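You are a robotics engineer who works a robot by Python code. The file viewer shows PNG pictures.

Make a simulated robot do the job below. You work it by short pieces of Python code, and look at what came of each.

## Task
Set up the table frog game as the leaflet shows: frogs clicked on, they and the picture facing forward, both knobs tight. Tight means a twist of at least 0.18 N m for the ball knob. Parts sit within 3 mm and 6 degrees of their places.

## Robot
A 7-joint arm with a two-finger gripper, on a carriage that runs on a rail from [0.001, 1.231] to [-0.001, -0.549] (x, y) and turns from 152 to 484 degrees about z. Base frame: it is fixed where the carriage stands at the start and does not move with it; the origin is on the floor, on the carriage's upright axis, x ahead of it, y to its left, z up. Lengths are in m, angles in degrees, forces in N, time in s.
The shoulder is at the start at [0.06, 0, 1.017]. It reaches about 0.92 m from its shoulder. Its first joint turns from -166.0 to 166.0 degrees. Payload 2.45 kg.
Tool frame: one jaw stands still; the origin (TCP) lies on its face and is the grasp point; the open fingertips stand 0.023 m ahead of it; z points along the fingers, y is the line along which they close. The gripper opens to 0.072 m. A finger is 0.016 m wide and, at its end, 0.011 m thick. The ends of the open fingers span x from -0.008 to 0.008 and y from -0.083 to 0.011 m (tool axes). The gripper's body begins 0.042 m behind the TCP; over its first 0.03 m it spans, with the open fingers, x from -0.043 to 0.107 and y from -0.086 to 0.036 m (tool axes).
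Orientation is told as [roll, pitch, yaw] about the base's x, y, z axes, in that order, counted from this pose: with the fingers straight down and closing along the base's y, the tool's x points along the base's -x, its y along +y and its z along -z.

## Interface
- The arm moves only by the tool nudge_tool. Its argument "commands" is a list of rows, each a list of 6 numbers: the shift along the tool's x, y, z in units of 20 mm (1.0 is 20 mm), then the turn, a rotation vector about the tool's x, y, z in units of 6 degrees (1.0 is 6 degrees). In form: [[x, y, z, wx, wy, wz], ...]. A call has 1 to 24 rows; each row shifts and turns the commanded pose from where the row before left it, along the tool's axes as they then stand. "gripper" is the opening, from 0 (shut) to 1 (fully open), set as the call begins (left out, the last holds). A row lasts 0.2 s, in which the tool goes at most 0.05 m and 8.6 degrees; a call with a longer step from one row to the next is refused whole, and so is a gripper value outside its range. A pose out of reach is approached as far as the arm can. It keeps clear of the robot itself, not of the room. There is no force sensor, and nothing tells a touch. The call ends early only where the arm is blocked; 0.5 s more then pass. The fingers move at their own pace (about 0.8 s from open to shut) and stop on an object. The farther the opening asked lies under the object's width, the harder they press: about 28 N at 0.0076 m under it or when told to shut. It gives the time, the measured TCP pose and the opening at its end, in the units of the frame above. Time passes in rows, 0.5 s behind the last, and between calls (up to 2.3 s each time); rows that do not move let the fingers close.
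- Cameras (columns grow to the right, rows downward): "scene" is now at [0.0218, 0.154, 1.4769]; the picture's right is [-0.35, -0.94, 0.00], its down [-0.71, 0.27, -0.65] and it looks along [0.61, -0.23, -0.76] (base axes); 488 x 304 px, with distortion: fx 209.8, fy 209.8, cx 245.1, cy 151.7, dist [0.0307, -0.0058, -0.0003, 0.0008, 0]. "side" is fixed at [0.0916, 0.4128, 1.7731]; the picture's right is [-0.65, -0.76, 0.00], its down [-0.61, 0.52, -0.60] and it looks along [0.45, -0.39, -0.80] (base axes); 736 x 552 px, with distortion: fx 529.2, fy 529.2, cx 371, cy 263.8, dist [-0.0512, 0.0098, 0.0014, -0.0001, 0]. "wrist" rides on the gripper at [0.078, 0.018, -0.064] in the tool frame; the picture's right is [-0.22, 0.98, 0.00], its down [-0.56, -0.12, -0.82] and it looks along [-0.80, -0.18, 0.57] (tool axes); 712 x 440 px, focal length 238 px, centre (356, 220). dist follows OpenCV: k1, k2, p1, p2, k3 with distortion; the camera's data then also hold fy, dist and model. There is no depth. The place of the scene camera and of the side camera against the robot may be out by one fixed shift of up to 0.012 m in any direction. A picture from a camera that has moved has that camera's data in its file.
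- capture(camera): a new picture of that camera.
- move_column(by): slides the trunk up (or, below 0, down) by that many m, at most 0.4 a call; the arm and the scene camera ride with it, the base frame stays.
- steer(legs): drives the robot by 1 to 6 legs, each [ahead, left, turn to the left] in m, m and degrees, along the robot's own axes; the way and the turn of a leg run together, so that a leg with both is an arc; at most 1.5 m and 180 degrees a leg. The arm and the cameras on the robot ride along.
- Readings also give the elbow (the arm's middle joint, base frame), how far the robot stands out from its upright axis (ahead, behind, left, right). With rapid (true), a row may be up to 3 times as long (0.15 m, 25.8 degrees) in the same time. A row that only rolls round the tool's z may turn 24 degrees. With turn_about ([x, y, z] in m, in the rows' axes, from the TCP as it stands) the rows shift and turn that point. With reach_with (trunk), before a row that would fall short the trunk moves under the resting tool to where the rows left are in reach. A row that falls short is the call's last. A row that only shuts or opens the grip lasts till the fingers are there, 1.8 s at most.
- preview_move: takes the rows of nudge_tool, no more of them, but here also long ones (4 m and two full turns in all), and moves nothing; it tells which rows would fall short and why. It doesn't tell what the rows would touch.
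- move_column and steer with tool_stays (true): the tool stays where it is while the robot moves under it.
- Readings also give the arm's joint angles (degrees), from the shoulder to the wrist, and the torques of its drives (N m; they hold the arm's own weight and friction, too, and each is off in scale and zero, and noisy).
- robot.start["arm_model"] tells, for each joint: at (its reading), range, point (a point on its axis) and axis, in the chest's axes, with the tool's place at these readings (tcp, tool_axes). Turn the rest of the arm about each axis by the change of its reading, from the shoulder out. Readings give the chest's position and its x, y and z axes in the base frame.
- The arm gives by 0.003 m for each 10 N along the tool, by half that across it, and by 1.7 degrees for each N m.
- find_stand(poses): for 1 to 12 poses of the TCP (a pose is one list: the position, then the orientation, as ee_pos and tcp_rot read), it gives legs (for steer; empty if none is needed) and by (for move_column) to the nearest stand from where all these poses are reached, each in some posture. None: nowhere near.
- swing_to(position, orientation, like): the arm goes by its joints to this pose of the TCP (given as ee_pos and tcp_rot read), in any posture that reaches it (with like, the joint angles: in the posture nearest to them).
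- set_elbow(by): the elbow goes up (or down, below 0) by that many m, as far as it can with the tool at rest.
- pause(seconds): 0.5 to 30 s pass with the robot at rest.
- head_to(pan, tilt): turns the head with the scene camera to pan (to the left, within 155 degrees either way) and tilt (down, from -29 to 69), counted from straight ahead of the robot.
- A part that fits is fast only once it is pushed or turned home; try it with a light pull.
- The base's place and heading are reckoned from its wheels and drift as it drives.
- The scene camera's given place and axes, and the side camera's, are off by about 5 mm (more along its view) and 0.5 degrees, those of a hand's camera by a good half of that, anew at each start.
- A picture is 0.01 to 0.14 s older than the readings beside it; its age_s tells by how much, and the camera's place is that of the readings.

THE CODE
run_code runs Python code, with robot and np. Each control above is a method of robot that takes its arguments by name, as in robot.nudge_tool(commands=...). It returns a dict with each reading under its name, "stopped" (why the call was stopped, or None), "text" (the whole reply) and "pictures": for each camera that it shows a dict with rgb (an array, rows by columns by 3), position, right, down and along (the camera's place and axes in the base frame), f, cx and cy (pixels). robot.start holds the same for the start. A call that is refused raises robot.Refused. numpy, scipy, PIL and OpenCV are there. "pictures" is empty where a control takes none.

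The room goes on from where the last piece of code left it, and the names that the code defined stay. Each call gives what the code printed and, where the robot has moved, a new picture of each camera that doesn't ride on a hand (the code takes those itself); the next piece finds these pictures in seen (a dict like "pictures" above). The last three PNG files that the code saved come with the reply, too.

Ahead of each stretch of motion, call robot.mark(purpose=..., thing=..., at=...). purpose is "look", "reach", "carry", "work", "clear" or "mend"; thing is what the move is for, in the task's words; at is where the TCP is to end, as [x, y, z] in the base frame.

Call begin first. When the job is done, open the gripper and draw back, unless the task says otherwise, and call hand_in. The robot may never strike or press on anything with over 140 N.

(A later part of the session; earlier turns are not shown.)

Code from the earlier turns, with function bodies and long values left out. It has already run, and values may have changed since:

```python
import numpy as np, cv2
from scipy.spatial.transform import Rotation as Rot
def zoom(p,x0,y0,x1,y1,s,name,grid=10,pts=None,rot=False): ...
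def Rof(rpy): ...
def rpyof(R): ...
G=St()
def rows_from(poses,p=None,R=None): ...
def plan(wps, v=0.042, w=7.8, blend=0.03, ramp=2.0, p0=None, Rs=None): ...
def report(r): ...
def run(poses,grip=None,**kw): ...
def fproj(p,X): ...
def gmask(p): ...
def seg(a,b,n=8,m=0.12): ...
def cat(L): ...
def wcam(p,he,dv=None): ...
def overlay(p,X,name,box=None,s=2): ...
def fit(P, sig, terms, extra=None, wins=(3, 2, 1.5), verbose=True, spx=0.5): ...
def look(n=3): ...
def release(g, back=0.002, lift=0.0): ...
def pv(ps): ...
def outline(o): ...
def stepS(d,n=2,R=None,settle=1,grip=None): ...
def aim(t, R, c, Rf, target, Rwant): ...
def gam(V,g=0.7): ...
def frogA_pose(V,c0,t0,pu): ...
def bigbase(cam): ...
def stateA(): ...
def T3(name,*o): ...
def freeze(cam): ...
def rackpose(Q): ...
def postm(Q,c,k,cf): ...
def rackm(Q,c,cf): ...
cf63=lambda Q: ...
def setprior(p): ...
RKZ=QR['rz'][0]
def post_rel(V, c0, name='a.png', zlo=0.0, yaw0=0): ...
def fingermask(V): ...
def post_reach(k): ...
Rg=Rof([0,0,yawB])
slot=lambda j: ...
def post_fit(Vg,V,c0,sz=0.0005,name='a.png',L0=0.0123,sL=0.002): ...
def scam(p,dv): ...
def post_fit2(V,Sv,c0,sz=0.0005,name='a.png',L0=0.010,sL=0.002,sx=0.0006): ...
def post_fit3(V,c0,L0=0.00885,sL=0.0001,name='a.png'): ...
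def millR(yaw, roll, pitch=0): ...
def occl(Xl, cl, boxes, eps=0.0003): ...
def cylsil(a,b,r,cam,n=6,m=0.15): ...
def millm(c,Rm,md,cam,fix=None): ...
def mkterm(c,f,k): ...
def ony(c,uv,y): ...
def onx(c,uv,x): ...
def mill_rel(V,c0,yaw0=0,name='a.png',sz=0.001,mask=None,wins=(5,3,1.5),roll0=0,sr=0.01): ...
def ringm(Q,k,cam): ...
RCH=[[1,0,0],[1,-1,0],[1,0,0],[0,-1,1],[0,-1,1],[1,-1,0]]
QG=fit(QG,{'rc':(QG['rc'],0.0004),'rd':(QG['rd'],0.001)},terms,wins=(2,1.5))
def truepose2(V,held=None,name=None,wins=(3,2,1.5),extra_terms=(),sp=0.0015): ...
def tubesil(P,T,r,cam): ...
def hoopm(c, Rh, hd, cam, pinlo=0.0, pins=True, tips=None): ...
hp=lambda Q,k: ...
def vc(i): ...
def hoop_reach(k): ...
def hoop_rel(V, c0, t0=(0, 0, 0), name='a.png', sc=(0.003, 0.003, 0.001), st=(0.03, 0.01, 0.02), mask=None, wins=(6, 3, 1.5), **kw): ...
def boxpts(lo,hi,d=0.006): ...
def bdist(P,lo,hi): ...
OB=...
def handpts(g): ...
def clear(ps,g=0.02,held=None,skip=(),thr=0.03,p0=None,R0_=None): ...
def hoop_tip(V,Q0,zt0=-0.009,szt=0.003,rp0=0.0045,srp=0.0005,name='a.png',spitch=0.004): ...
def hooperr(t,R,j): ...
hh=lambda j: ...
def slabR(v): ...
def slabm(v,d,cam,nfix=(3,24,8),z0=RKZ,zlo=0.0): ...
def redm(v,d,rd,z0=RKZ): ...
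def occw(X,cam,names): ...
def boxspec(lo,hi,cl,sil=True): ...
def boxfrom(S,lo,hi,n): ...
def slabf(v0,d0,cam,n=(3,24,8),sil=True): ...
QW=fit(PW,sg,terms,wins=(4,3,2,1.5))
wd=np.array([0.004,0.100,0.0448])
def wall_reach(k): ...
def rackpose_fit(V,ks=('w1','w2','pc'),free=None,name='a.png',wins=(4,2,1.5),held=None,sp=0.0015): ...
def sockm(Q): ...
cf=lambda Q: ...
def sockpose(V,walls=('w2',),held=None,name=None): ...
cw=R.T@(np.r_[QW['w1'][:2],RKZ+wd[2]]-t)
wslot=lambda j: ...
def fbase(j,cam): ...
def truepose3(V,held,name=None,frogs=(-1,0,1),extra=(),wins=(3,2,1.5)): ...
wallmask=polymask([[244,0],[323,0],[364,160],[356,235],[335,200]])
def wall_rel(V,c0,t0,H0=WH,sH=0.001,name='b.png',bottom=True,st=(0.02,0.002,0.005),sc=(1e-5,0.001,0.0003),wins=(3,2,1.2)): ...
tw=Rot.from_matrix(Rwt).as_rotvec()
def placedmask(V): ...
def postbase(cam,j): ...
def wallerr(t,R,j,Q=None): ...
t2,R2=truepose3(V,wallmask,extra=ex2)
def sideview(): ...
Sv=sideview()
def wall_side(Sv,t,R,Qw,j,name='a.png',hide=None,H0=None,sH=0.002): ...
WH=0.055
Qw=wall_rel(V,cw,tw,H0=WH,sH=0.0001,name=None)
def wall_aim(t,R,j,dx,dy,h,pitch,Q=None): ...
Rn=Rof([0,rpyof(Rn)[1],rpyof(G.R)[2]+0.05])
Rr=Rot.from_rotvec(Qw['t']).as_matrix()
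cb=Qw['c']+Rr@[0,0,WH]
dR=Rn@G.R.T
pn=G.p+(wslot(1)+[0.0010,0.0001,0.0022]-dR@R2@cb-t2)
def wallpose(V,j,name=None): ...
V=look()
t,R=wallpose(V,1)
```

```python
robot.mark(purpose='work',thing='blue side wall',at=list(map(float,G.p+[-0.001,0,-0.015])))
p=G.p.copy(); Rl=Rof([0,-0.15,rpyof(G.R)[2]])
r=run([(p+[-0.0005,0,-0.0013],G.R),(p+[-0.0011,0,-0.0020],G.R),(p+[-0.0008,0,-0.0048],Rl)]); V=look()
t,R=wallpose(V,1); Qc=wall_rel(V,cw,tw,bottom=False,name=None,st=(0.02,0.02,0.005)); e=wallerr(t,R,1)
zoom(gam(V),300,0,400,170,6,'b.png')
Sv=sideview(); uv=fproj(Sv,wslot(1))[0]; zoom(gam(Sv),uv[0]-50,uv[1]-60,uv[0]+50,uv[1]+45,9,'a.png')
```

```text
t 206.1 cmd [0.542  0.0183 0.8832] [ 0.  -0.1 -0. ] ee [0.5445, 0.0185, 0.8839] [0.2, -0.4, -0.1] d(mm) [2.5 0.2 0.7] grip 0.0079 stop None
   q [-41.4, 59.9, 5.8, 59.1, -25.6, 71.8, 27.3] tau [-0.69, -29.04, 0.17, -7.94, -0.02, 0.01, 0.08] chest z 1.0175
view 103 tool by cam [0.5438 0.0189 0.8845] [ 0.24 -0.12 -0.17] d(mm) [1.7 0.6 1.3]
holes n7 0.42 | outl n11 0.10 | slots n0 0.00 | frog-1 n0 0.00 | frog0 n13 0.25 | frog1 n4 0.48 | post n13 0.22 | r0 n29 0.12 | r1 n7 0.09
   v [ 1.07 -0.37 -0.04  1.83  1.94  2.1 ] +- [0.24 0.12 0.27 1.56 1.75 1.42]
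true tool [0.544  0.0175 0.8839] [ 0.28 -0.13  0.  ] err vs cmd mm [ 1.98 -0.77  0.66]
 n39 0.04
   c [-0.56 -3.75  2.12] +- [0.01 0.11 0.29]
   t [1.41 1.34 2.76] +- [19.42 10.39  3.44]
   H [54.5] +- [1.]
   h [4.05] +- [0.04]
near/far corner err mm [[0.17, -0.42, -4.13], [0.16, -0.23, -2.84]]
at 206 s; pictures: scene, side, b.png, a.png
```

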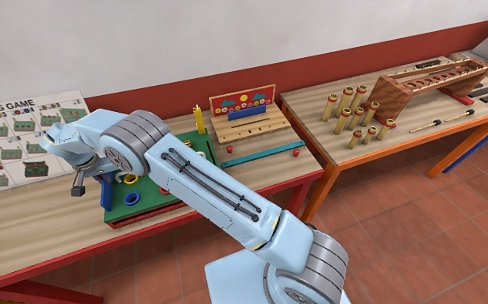

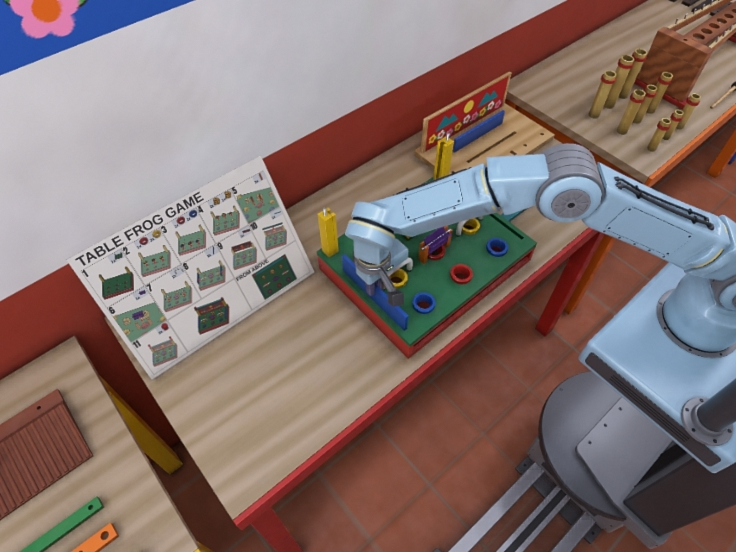

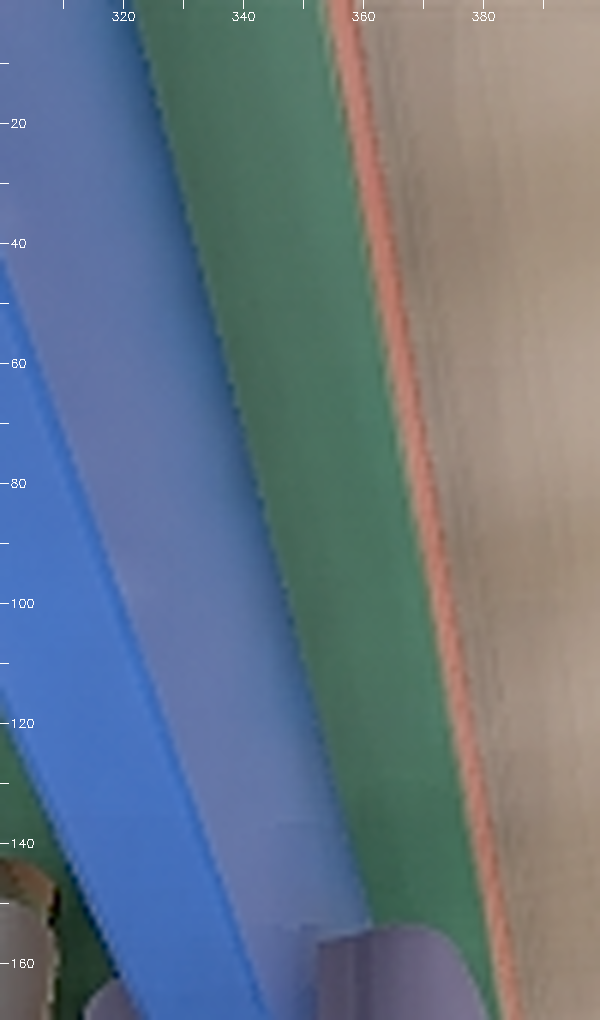

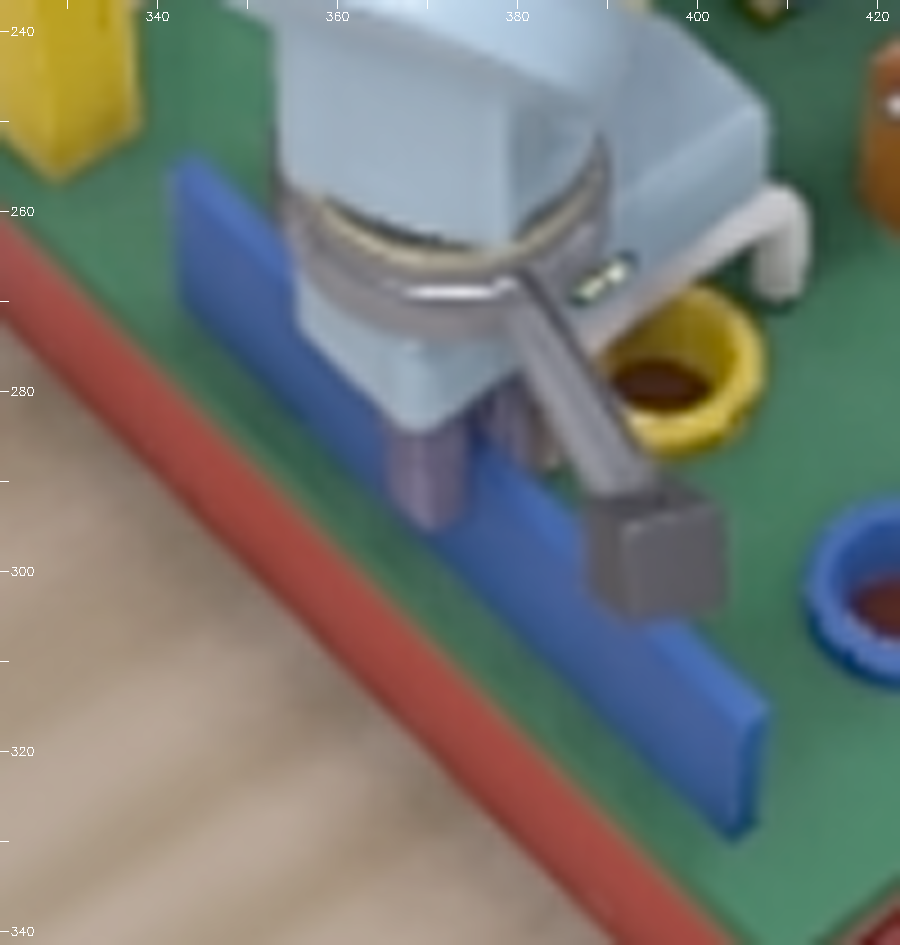

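```python
def wall_top(Sv,j,z0,name='a.png',s0=(-0.0005,0.00014)):
    cs=scam(Sv,np.r_[s0,0]); Rb=Rot.from_euler('z',G.bp[3]).as_matrix()
    def m(Q,c):
        zn,zf=Q['z']; h=0.0038; x=Q['x'][0]
        zz=lambda u:zn+(zf-zn)*(u+0.1)/0.2
        X,T=cat([seg([u0+x,-h,zz(u0)],[u1+x,-h,zz(u1)],8,0.1) for u0,u1 in((-0.1,-0.075),(0.075,0.1))]+[seg([-0.0998+x,-h,0.003],[-0.0998+x,-h,zn],8),seg([0.0998+x,h,0.003],[0.0998+x,h,zf],8)])
        return X@Rb.T+wslot(j),T@Rb.T
    Q=fit({'z':[z0,z0],'x':[0]},{'z':(z0,0.004),'x':(0,0.001)},[(lambda Q:cs,m,dict(chan=[0,-1,1]))],wins=(2,1.5),spx=0.15)
    if name: overlay(cs,m(Q,0)[0],name,'auto')
    return Q
_=wall_top(Sv,1,0.0515)
```

```text
n32 0.02
   z [50.84 52.  ] +- [0.28 0.29]
   x [0.06] +- [0.17]
at 206 s; pictures: a.png
```

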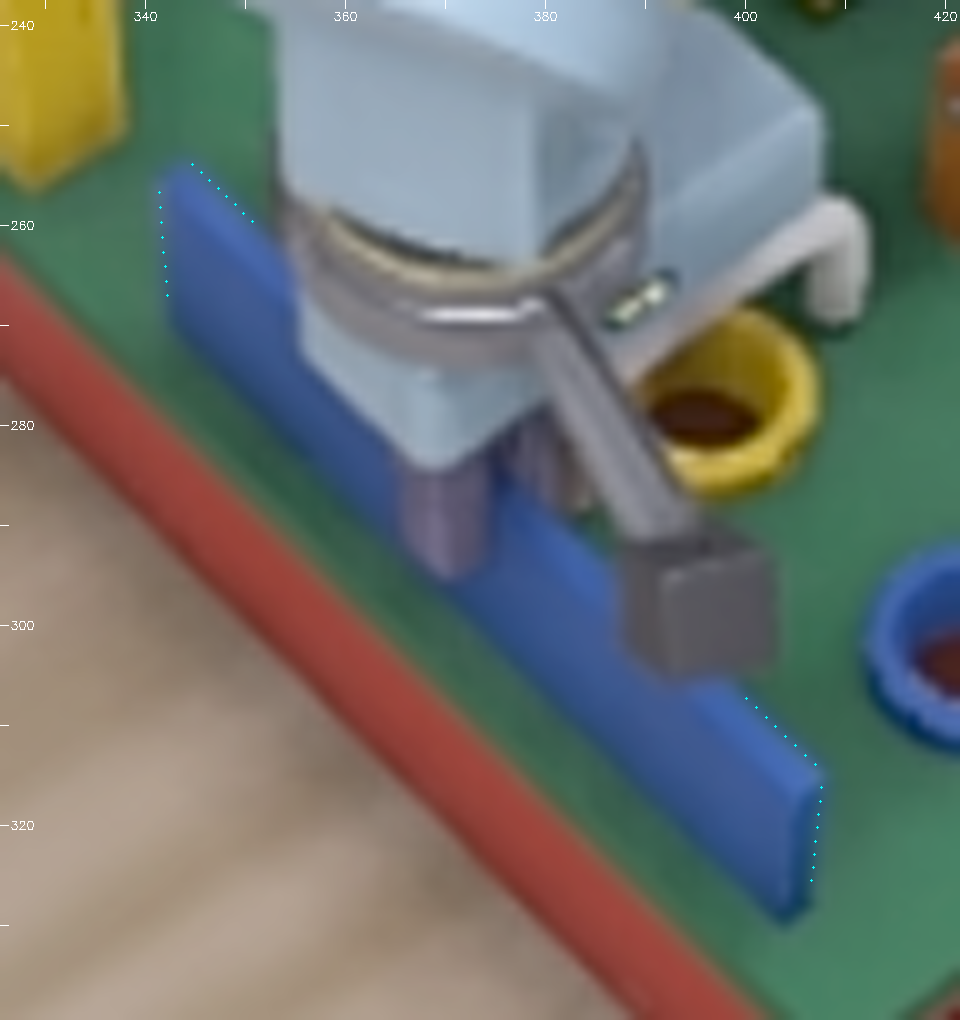

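```python
r=stepS([0.0002,0,-0.0112],3,Rof([0,0.15,rpyof(G.R)[2]]),settle=0); V=look()
t,R=wallpose(V,1); e=wallerr(t,R,1)
Sv=sideview(); _=wall_top(Sv,1,0.042)
```

```text
t 207.0 cmd [0.5422 0.0183 0.872 ] [-0.   0.2 -0. ] ee [0.5444, 0.0185, 0.8729] [0.2, 0.0, -0.2] d(mm) [2.2 0.2 0.9] grip 0.0079 stop None
   q [-41.4, 60.7, 5.9, 59.2, -25.3, 70.8, 27.6] tau [-0.29, -28.69, 0.15, -7.56, 0.01, 0.06, 0.07] chest z 1.0175
view 104 tool by cam [0.5443 0.0176 0.8752] [ 0.14  0.02 -0.13] d(mm) [ 2.1 -0.7  3.2]
holes n5 0.44 | outl n12 0.17 | slots n0 0.00 | frog-1 n0 0.00 | frog0 n6 0.25 | frog1 n0 0.00 | post n13 0.19 | r0 n28 0.07 | r1 n7 0.17
   v [ 1.11  0.03 -0.15  1.68  1.    1.93] +- [0.23 0.12 0.25 1.55 1.88 1.42]
true tool [0.5443 0.0175 0.8733] [ 0.23  0.09 -0.03] err vs cmd mm [ 2.04 -0.84  1.3 ]
near/far corner err mm [[0.2, -0.48, -14.31], [0.2, -0.4, -13.79]]
 n32 0.04
   z [41.1  41.45] +- [0.28 0.3 ]
   x [0.24] +- [0.15]
at 207 s; pictures: scene, side, a.png
```

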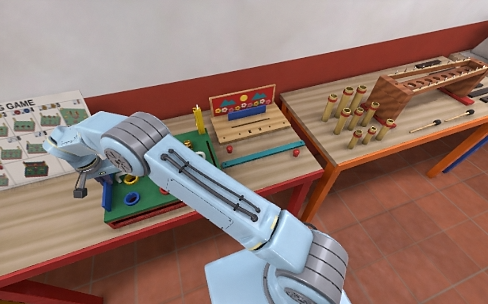

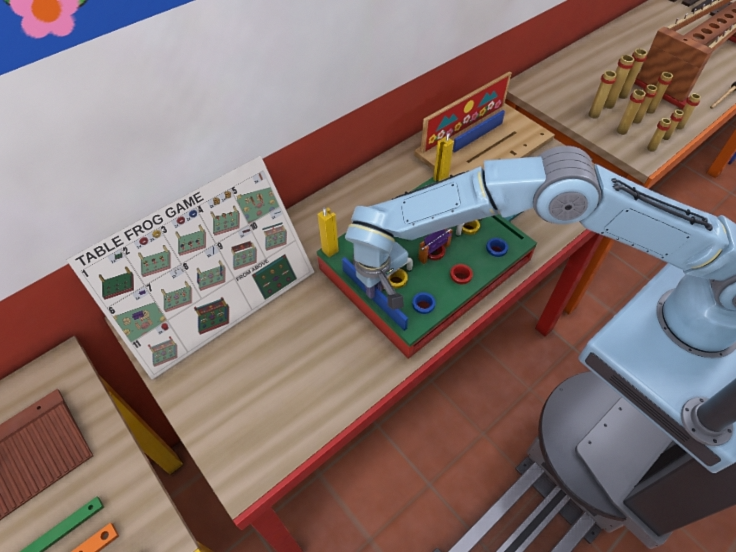

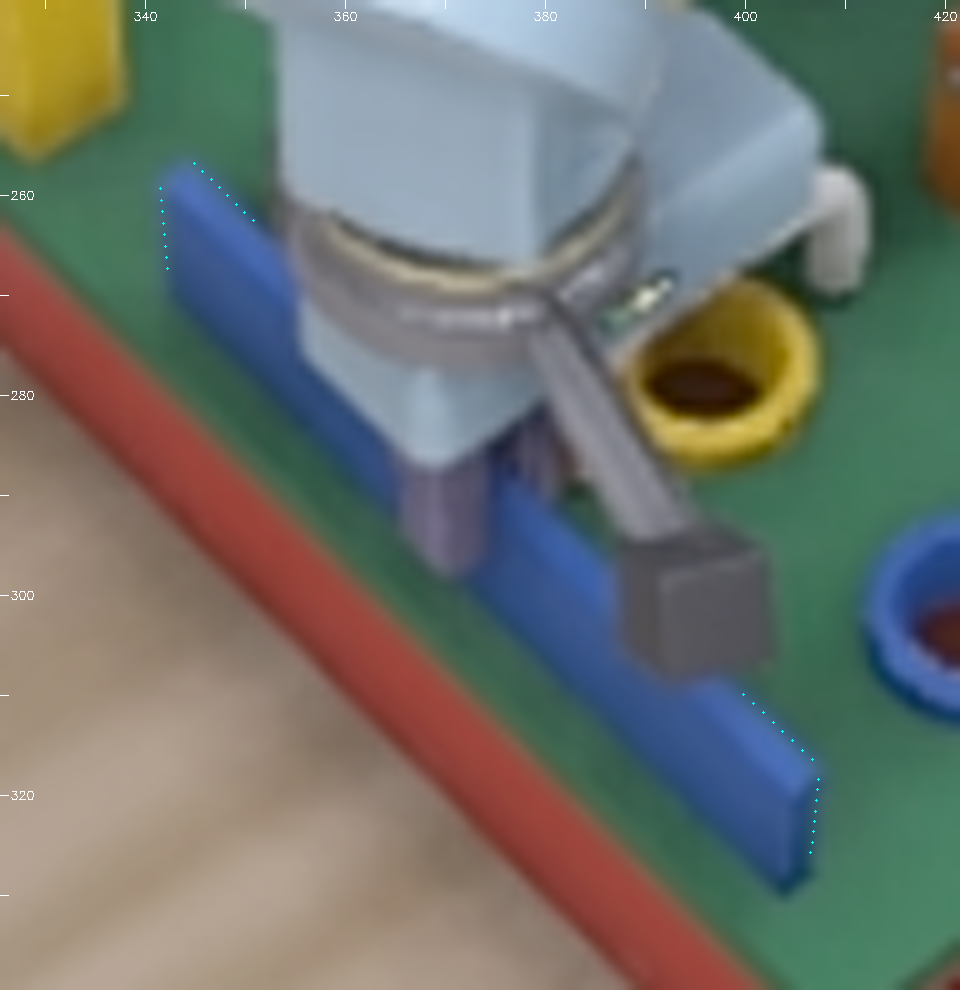

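```python
r=stepS([0,0,-0.002],1,settle=0); V=look(); t,R=wallpose(V,1); e=wallerr(t,R,1)
print(G.r['robot x, y, heading'],G.r['chest position'],G.r['trunk travel left (down, up)'])
am=robot.start['arm_model']; print(am)
```

```text
t 207.3 cmd [0.5422 0.0183 0.87  ] [-0.   0.2 -0. ] ee [0.5444, 0.0184, 0.8729] [0.2, 0.0, -0.2] d(mm) [2.2 0.1 2.9] grip 0.0079 stop None
   q [-41.4, 60.8, 5.9, 59.1, -25.3, 70.8, 27.6] tau [-0.49, -25.63, 0.21, -6.49, -0.02, 0.12, -0.02] chest z 1.0176
view 105 tool by cam [0.5443 0.0175 0.8752] [ 0.18  0.02 -0.13] d(mm) [ 2.1 -0.8  5.2]
holes n6 0.46 | outl n13 0.14 | slots n0 0.00 | frog-1 n0 0.00 | frog0 n7 0.25 | frog1 n0 0.00 | post n13 0.15 | r0 n28 0.10 | r1 n7 0.20
   v [1.14 0.04 0.35 1.77 1.35 1.9 ] +- [0.22 0.12 0.25 1.55 1.88 1.39]
true tool [0.5443 0.0174 0.8732] [ 0.25  0.12 -0.03] err vs cmd mm [ 2.07 -0.89  3.2 ]
near/far corner err mm [[0.21, -0.5, -14.37], [0.21, -0.44, -13.93]]
[-0.0007, -0.4498, -0.0] [-0.0003, -0.4494, 1.0176] [-0.5, 0.09]
{'at': [43.37, 4.89, -7.97, 123.88, -15.23, 59.97, -67.94], 'range': [[-164.0, 164.0], [-84.0, 118.0], [-147.0, 147.0], [2.0, 147.0], [-164.0, 164.0], [-164.0, 164.0], [-172.0, 172.0]], 'point': [[0.06, 0.0, -0.1684], [0.06, 0.0, 0.0], [0.0675, -0.0071, 0.1213], [0.109, -0.0535, 0.4012], [0.1742, -0.1357, 0.3662], [0.2804, -0.2709, 0.2283], [0.2804, -0.2709, 0.1583]], 'axis': [[0.0, 0.0, -1.0], [0.6867, 0.727, 0.0], [0.062, -0.0585, 0.9964], [0.7805, 0.6251, -0.0118], [0.4819, -0.6136, -0.6255], [0.8026, 0.3251, -0.5002], [0.0, 0.0, -1.0]], 'slides': [False, False, False, False, False, False, False], 'tcp': [0.2804, -0.2709, 0.0467], 'tool_axes': [[-1.0, 0.0001, 0.0], [0.0001, 1.0, 0.0], [0.0, 0.0, -1.0]]}
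at 207 s; pictures: scene, side
```

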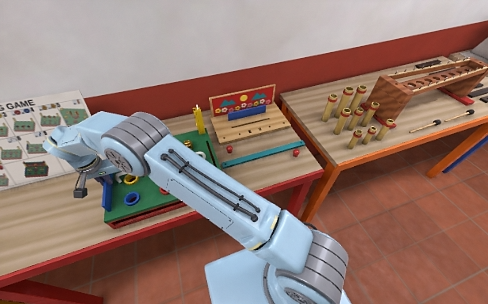

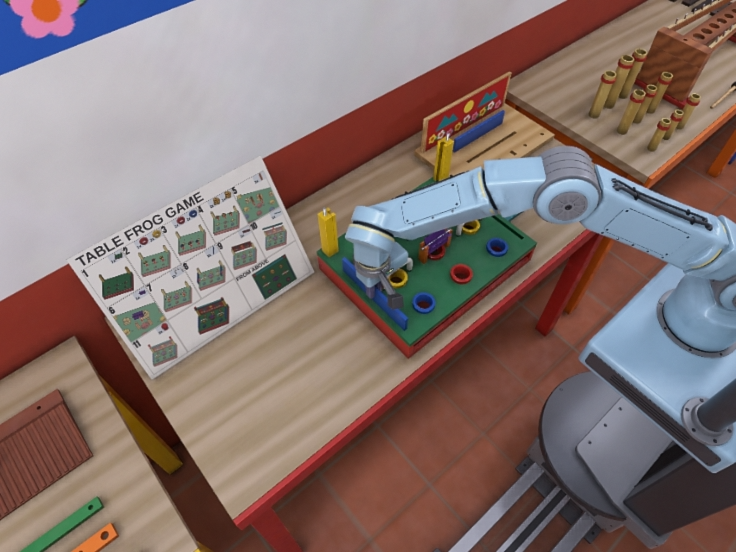

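```python
def Rlean(a,yaw=89.25): return Rot.from_euler('z',yaw-90,degrees=True).as_matrix()@Rot.from_euler('y',-a,degrees=True).as_matrix()@Rof([0,0,90])
print(Rlean(20)[:,2])
for a,z in((0,0.826),(10,0.826),(15,0.895)):
    ps=[(G.p+[0,0,0.08],G.R),(np.array([0.56,-0.25,0.97]),Rof([0,0,45])),(np.array([0.66,-0.495,0.93]),Rlean(a))]+[(np.array([x,-0.495,z]),Rlean(a)) for x in np.arange(0.745,0.845,0.005)]
    print(a,z,robot.preview_move(commands=rows_from(ps))['text'])
for a,x,z in((0,0.788,0.826),(5,0.788,0.826),(8,0.788,0.826),(15,0.826,0.895),(20,0.844,0.895)):
    print(a,x,robot.find_stand(poses=[[x,-0.594,z,*map(float,rpyof(Rlean(a)))]])['text'])
```

```text
[ 0.34199084 -0.00447691 -0.93969262]
0 0.826 would fall short: row 14, 15, 16, 17, 18, 19, 20, 21, 22, 23 (row 14: the arm is stretched; short by 0.004 m and 0.0 degrees; no clear posture reaches the last pose from here; with reach_with the robot looks for a place from which the rows are in reach)
10 0.826 would fall short: row 21, 22, 23 (row 21: the arm is stretched; short by 0.007 m and 0.0 degrees; no clear posture reaches the last pose from here; it does with the tool turned by [0.0, -30.0, 0.0] degrees about the base axes; with reach_with the robot looks for a place from which the rows are in reach)
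15 0.895 would fall short: row 23 (row 23: the arm is stretched; short by 0.004 m and 0.0 degrees; the last pose is in reach with the trunk moved by 0.05 m; with reach_with the robot looks for a place from which the rows are in reach)
0 0.788 legs: None
by: None
5 0.788 legs: None
by: None
8 0.788 legs: None
by: None
15 0.826 legs: None
by: None
20 0.844 legs: None
by: None
at 207 s; pictures: scene, side
```

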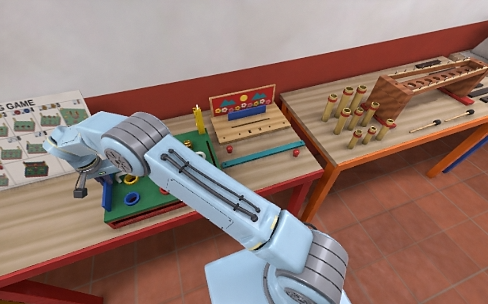

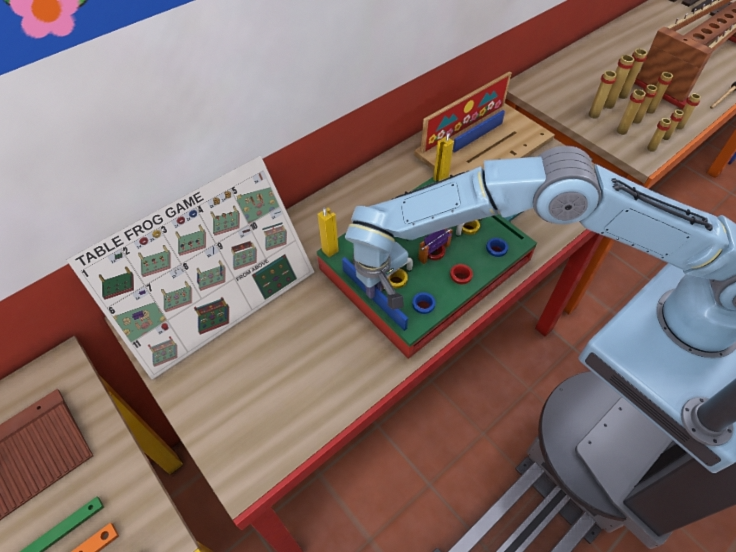

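```python
G.boxes.append((-0.005,0.1842,0.101,0.005,0,0.042)); G.walls=[1]; OB['wallL']=([0.444,0.009,0.83],[0.645,0.019,0.872])
robot.mark(purpose='clear',thing='blue side wall',at=list(map(float,G.p+[0,-0.08,0.07])))
release(0.0135,back=0.003,lift=0.003)
ps=plan([(G.p+[0,0,0.036],Rg),(np.array([0.535,-0.07,0.945]),Rof([0,0,10]))],blend=0.015); o=clear(ps,0.0135)
r=run(ps); Va=look()
none=np.zeros((440,712),bool)
ta,Ra=truepose3(Va,none,'a.png',extra=[(ringm(QG,k,wcam(Va,G.he)),dict(mask=gmask(Va)|placedmask(Va),chan=RCH[k],name='r%d'%k,w=0.8)) for k in(0,1)])
robot.mark(purpose='reach',thing='blue side wall',at=[0.783,-0.594,0.826])
b0=np.array(G.r['robot x, y, heading']); r=robot.steer(legs=[[0,-0.098,0]]); b1=np.array(r['robot x, y, heading']); print(b0,b1,r['stopped'])
G.p=G.p+np.r_[(b1-b0)[:2],0]; report(r); V=look()
t,R=truepose3(V,none,'b.png',wins=(6,3,2,1.5),extra=[(ringm(QG,k,wcam(V,G.he)),dict(mask=gmask(V)|placedmask(V),chan=RCH[k],name='r%d'%k,w=0.8)) for k in(0,1,2)])
print('true shift',(t-ta)*1e3,'odo',(b1-b0)*1e3,'rot',Rot.from_matrix(R@Ra.T).as_rotvec(degrees=True)); print(G.ro)
```

```text
t 208.2 cmd [0.5422 0.0213 0.873 ] [-0.   0.2 -0. ] ee [0.5446, 0.0206, 0.8731] [0.2, 0.0, -0.2] d(mm) [ 2.4 -0.7  0.1] grip 0.0139 stop None
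   q [-41.6, 61.0, 5.8, 58.4, -25.4, 71.3, 27.5] tau [-0.16, -29.65, 0.44, -7.14, -0.04, 0.01, 0.09] chest z 1.0175
clear: fingers-hoopL 0mm@0, fingers-wallL 1mm@0, fingers-board 23mm@0, fingers-ringsM 28mm@0
t 209.9 cmd [ 0.535 -0.07   0.945] [ 0.  0. 10.] ee [0.5371, -0.0692, 0.9457] [0.0, -0.2, 9.9] d(mm) [2.1 0.8 0.7] grip 0.0139 stop None
   q [-33.0, 46.1, 10.0, 77.6, -26.8, 66.8, 16.5] tau [-0.41, -26.08, 0.11, -7.48, -0.05, 0.03, 0.1] chest z 1.018
view 106 tool by cam [ 0.536  -0.0693  0.9458] [ 0.01 -0.05  9.89] d(mm) [1.  0.7 0.8]
holes n13 0.09 | outl n12 0.11 | slots n18 0.06 | frog-1 n4 0.07 | frog0 n4 0.13 | frog1 n0 0.00 | r0 n19 0.21 | r1 n9 0.06
   v [ 0.42  1.08  0.2   0.26  0.43 -1.69] +- [0.25 0.21 0.41 1.3  1.77 1.08]
true tool [ 0.5359 -0.0691  0.9457] [ 0.02 -0.08  9.82] err vs cmd mm [0.94 0.9  0.71]
[-0.0007 -0.4498 -0.    ] [-0.0029 -0.5453  0.1   ] None
t 211.2 cmd [ 0.5328 -0.1655  0.945 ] [ 0.  0. 10.] ee [0.5372, -0.1663, 0.9465] [0.0, 0.0, 9.7] d(mm) [ 4.4 -0.8  1.5] grip 0.0139 stop None
   q [-32.9, 46.1, 9.9, 77.7, -26.8, 66.8, 16.5] tau [-0.25, -26.0, 0.27, -7.43, -0.07, 0.01, 0.1] chest z 1.0183
view 107 tool by cam [ 0.5352 -0.1662  0.9465] [-0.07 -0.03  9.74] d(mm) [ 2.4 -0.7  1.5]
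holes n26 0.10 | outl n20 0.05 | slots n35 0.08 | frog-1 n24 0.12 | frog0 n0 0.00 | frog1 n24 0.14 | r0 n20 0.12 | r1 n13 0.06 | r2 n21 0.05
   v [ 1.14  0.27 -0.15  0.44  0.69 -0.28] +- [0.16 0.2  0.11 0.88 1.11 0.72]
true tool [ 0.5357 -0.1665  0.9459] [0.   0.02 9.76] err vs cmd mm [ 2.94 -0.97  0.88]
true shift [ -0.19157451 -97.36685634   0.17031024] odo [ -2.2 -95.5 100. ] rot [-0.03767758  0.0980831  -0.06122646]
[-0.0008 -0.001   0.    ]
at 211 s; pictures: scene, side, a.png, b.png
```

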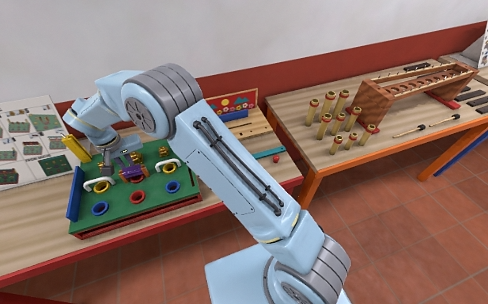

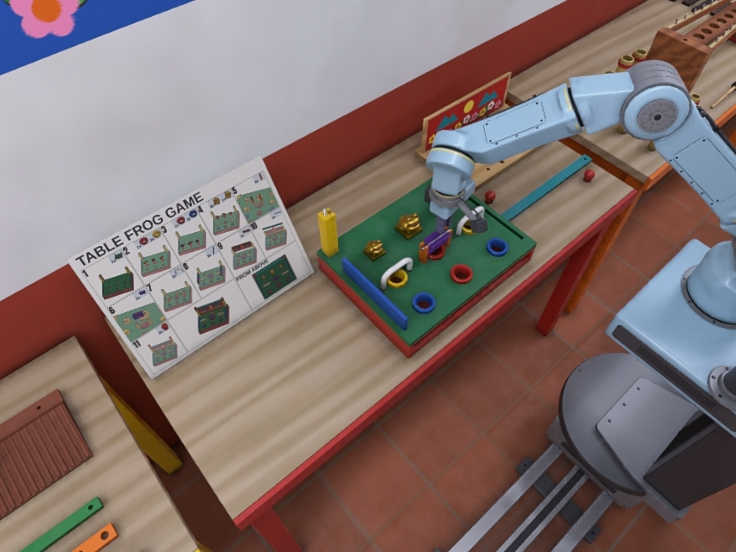

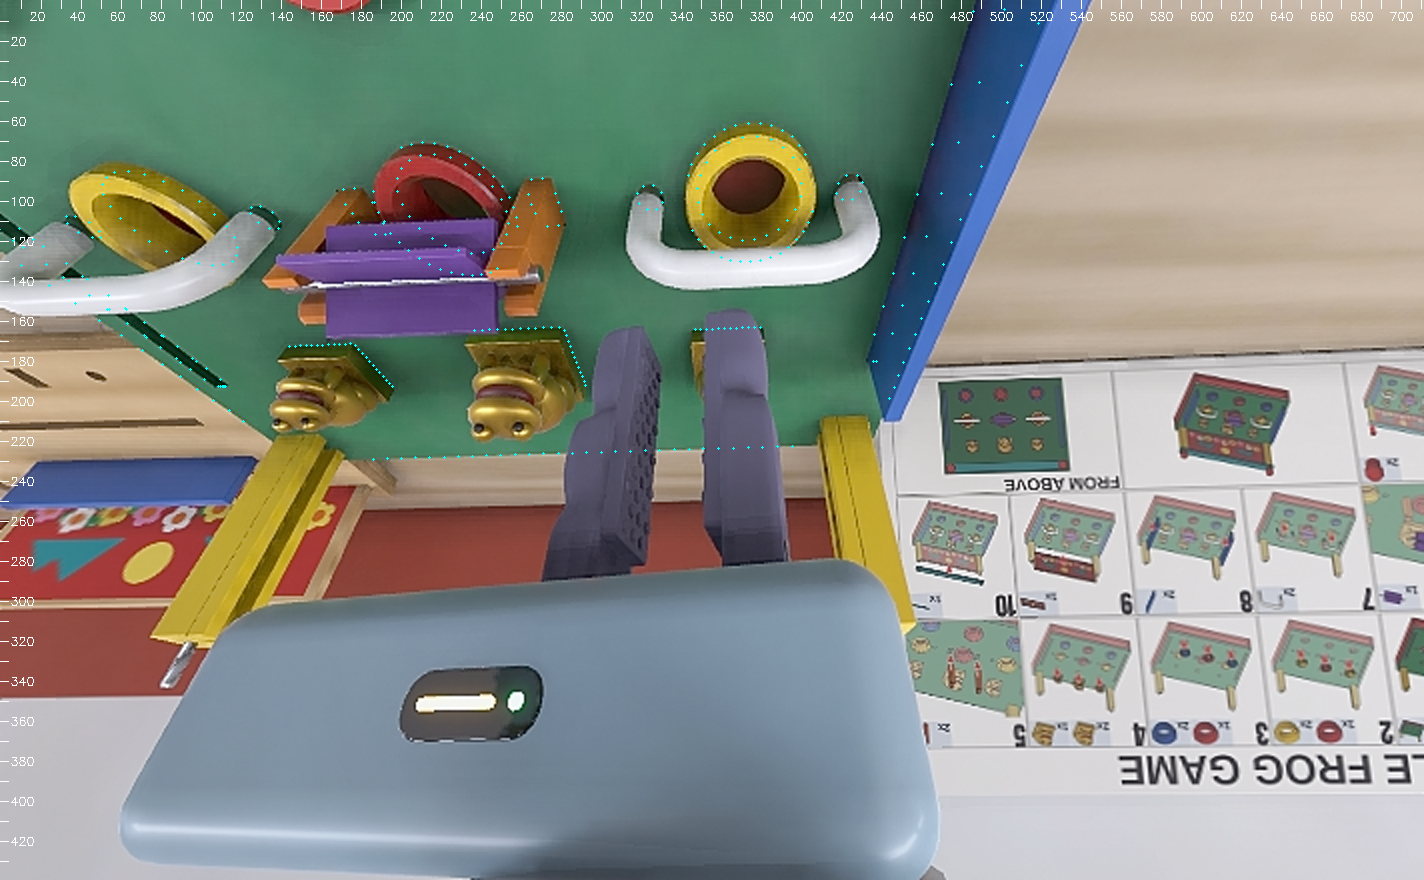

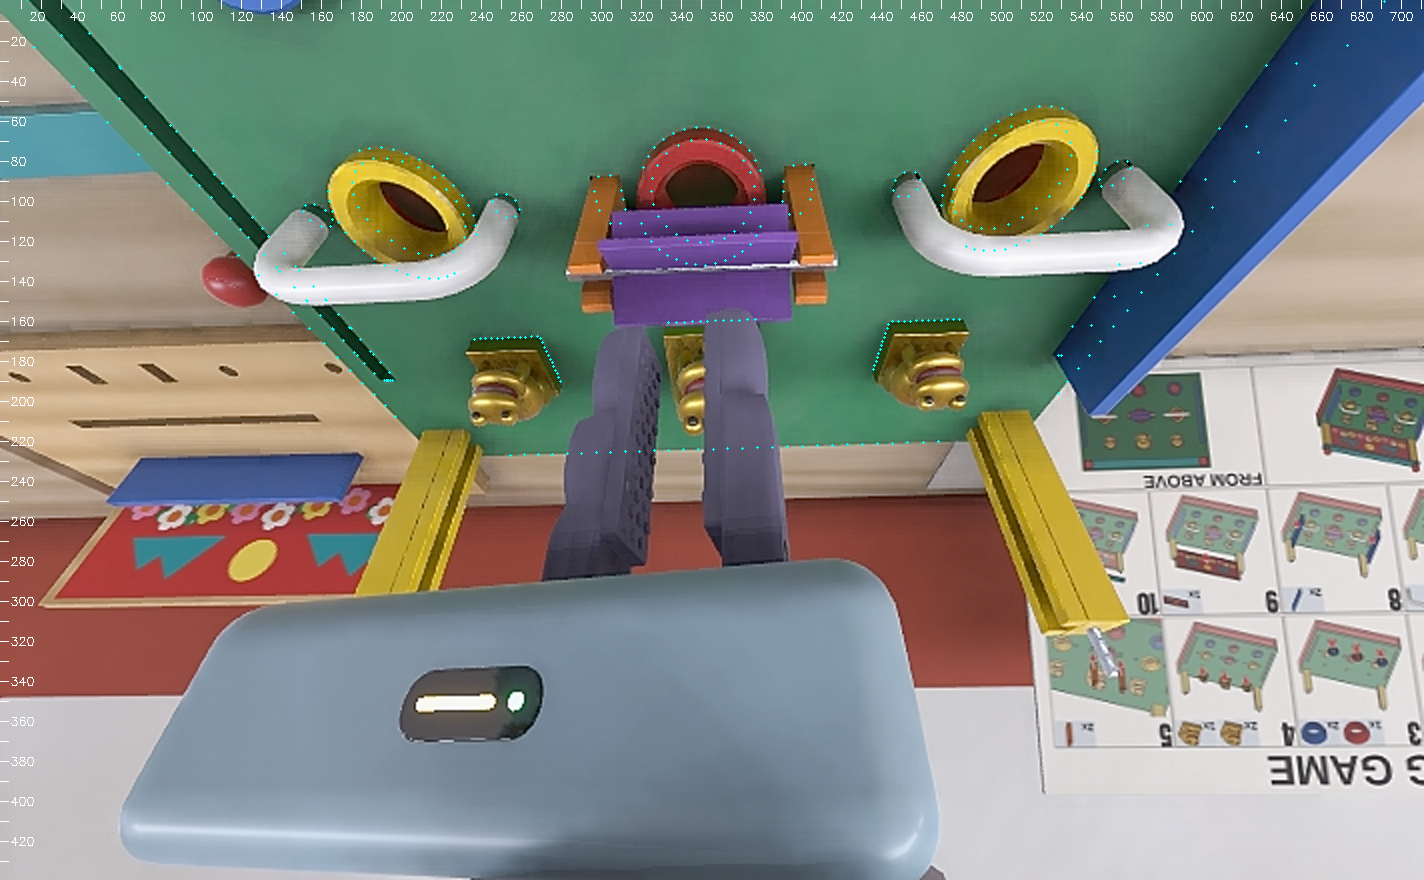

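```python
G.p=np.array([0.5348,-0.1674,0.945]); G.R=Rof([0,0,9.95]); G.ro=np.array([-0.0008,-0.0007,0])
def Rlean2(a,yr=-0.76): return Rot.from_euler('z',yr,degrees=True).as_matrix()@Rot.from_euler('y',-a,degrees=True).as_matrix()@Rof([0,0,-90])
OB['pic']=([0.841,-0.767,0.76],[0.855,-0.421,0.893]); OB['wall2']=([0.788,-0.694,0.76],[0.7965,-0.493,0.8233])
Rr=Rlean2(7.5); tg=np.array([0.8005,-0.5935,0.8255])
wps=[(np.array([0.585,-0.43,0.945]),Rof([0,0,-45])),(np.array([0.72,-0.57,0.92]),Rr),(tg+[-0.004,0,0.04],Rr),(tg,Rr)]
ps=plan(wps,blend=0.015); print(len(ps)); o=clear(ps,0.024); pv(ps); print(np.array([np.r_[p,rpyof(R_)] for p,R_ in ps[-6:]]).round(4))
```

```text
19
clear: fingers-wall2 4mm@18, body-pic 9mm@18, fingers-rack 19mm@18, fingers-pic 22mm@18, fingers-mill 27mm@0
every row is in reach
[[  0.7086  -0.5581   0.9221   6.8902  -0.2334 -86.8848]
 [  0.7354  -0.5747   0.909    7.5      0.     -90.76  ]
 [  0.7676  -0.5846   0.8861   7.5      0.     -90.76  ]
 [  0.7955  -0.593    0.8606   7.5      0.     -90.76  ]
 [  0.7995  -0.5935   0.836    7.5      0.     -90.76  ]
 [  0.8005  -0.5935   0.8255   7.5      0.     -90.76  ]]
at 211 s; pictures: scene, side
```

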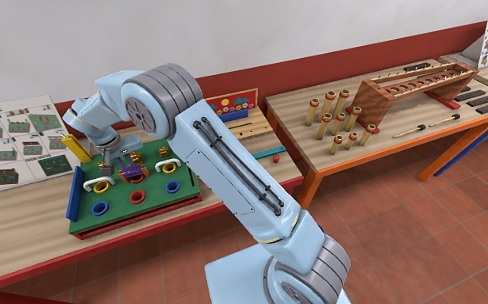

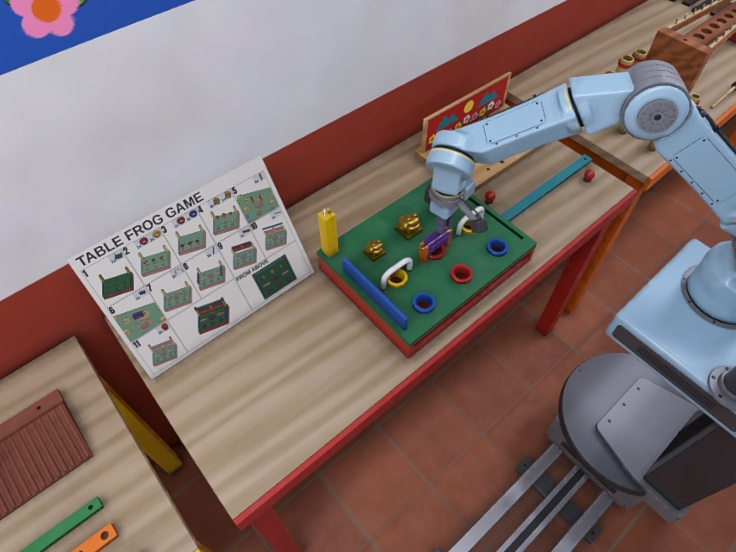

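```python
wps=[(np.array([0.585,-0.43,0.945]),Rof([0,0,-45])),(np.array([0.72,-0.57,0.915]),Rr),(tg+[-0.003,0,0.031],Rr)]
ps=plan(wps,blend=0.015); r=run(ps,0.024); V=look()
t,R=sockpose(V,walls=('w2',),name='a.png')
```

```text
t 215.3 cmd [ 0.7975 -0.5935  0.8565] [  7.5   0.  -90.8] ee [0.7967, -0.5948, 0.8576] [7.6, -0.1, -90.9] d(mm) [-0.8 -1.3  1.1] grip 0.0239 stop None
   q [-0.8, 72.0, -15.8, 38.2, -4.0, 75.0, 59.9] tau [-0.51, -31.48, -1.95, -7.62, 0.17, -0.08, 0.1] chest z 1.0183
view 108 tool by cam [ 0.7963 -0.5952  0.8586] [  7.53  -0.09 -90.76] d(mm) [-1.2 -1.7  2.1]
sock n65 0.10 | rack n18 0.05 | w2 n50 0.37
   v [ 2.01 -0.5   0.75  1.17 -1.72  1.79] +- [0.12 0.25 0.31 1.37 1.75 1.37]
true tool [ 0.7983 -0.5955  0.8584] [  7.65  -0.01 -90.71] err vs cmd mm [ 0.76 -2.03  1.87]
at 215 s; pictures: scene, side, a.png
```

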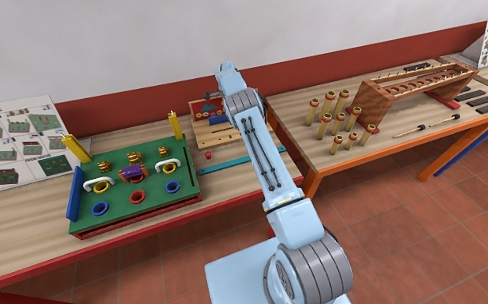

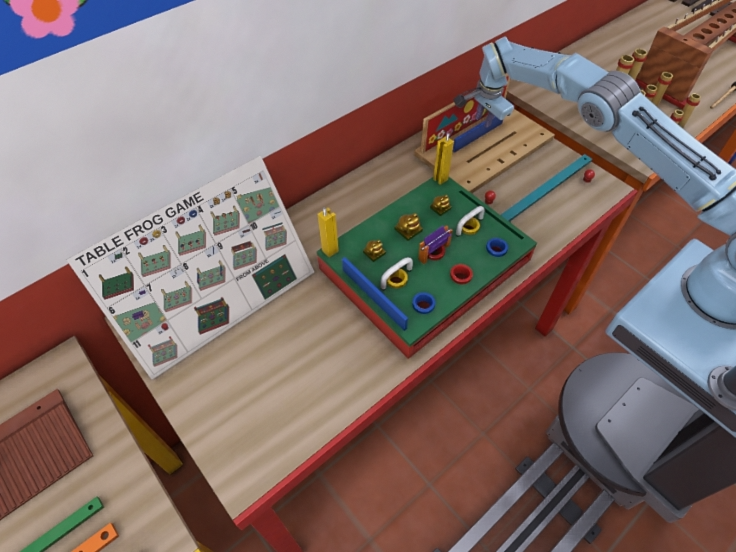

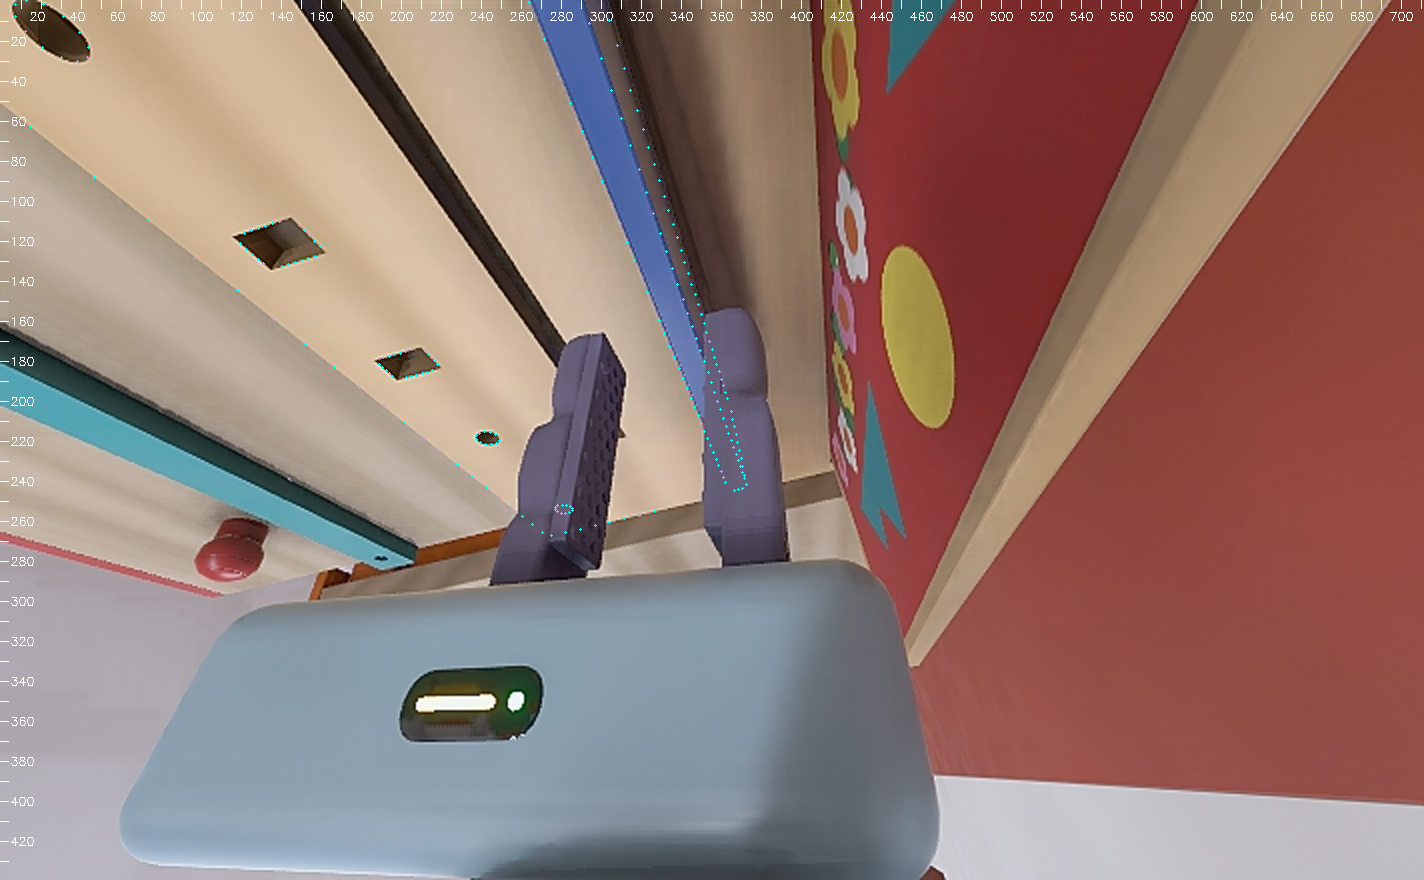

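```python
r=stepS([0.0012,0.0011,-0.0322],3,settle=0); V=look(); i_pre=len(G.views)-1
t,R=sockpose(V,walls=('w2',),name='a.png'); print('wall top centre in tool',(R.T@(np.r_[QW['w2'][:2],RKZ+wd[2]]-t)*1e3).round(2))
```

```text
t 216.2 cmd [ 0.7987 -0.5924  0.8243] [  7.5   0.  -90.8] ee [0.7974, -0.5919, 0.825] [7.6, 0.1, -90.8] d(mm) [-1.3  0.5  0.7] grip 0.0239 stop None
   q [-0.8, 74.7, -15.3, 38.0, -2.8, 71.8, 61.1] tau [-0.37, -31.22, -2.04, -7.61, 0.08, -0.06, 0.09] chest z 1.0183
view 109 tool by cam [ 0.7969 -0.5923  0.8251] [  7.43   0.07 -90.7 ] d(mm) [-1.8  0.1  0.8]
sock n51 0.12 | rack n13 0.03 | w2 n38 0.19
   v [ 1.7  -0.74 -1.   -1.37  0.66  1.55] +- [0.14 0.27 0.37 1.54 1.86 1.63]
true tool [ 0.7988 -0.5934  0.8238] [  7.47  -0.01 -90.67] err vs cmd mm [ 0.06 -1.02 -0.47]
wall top centre in tool [-0.69 -6.5  -0.27]
at 216 s; pictures: scene, side, a.png
```

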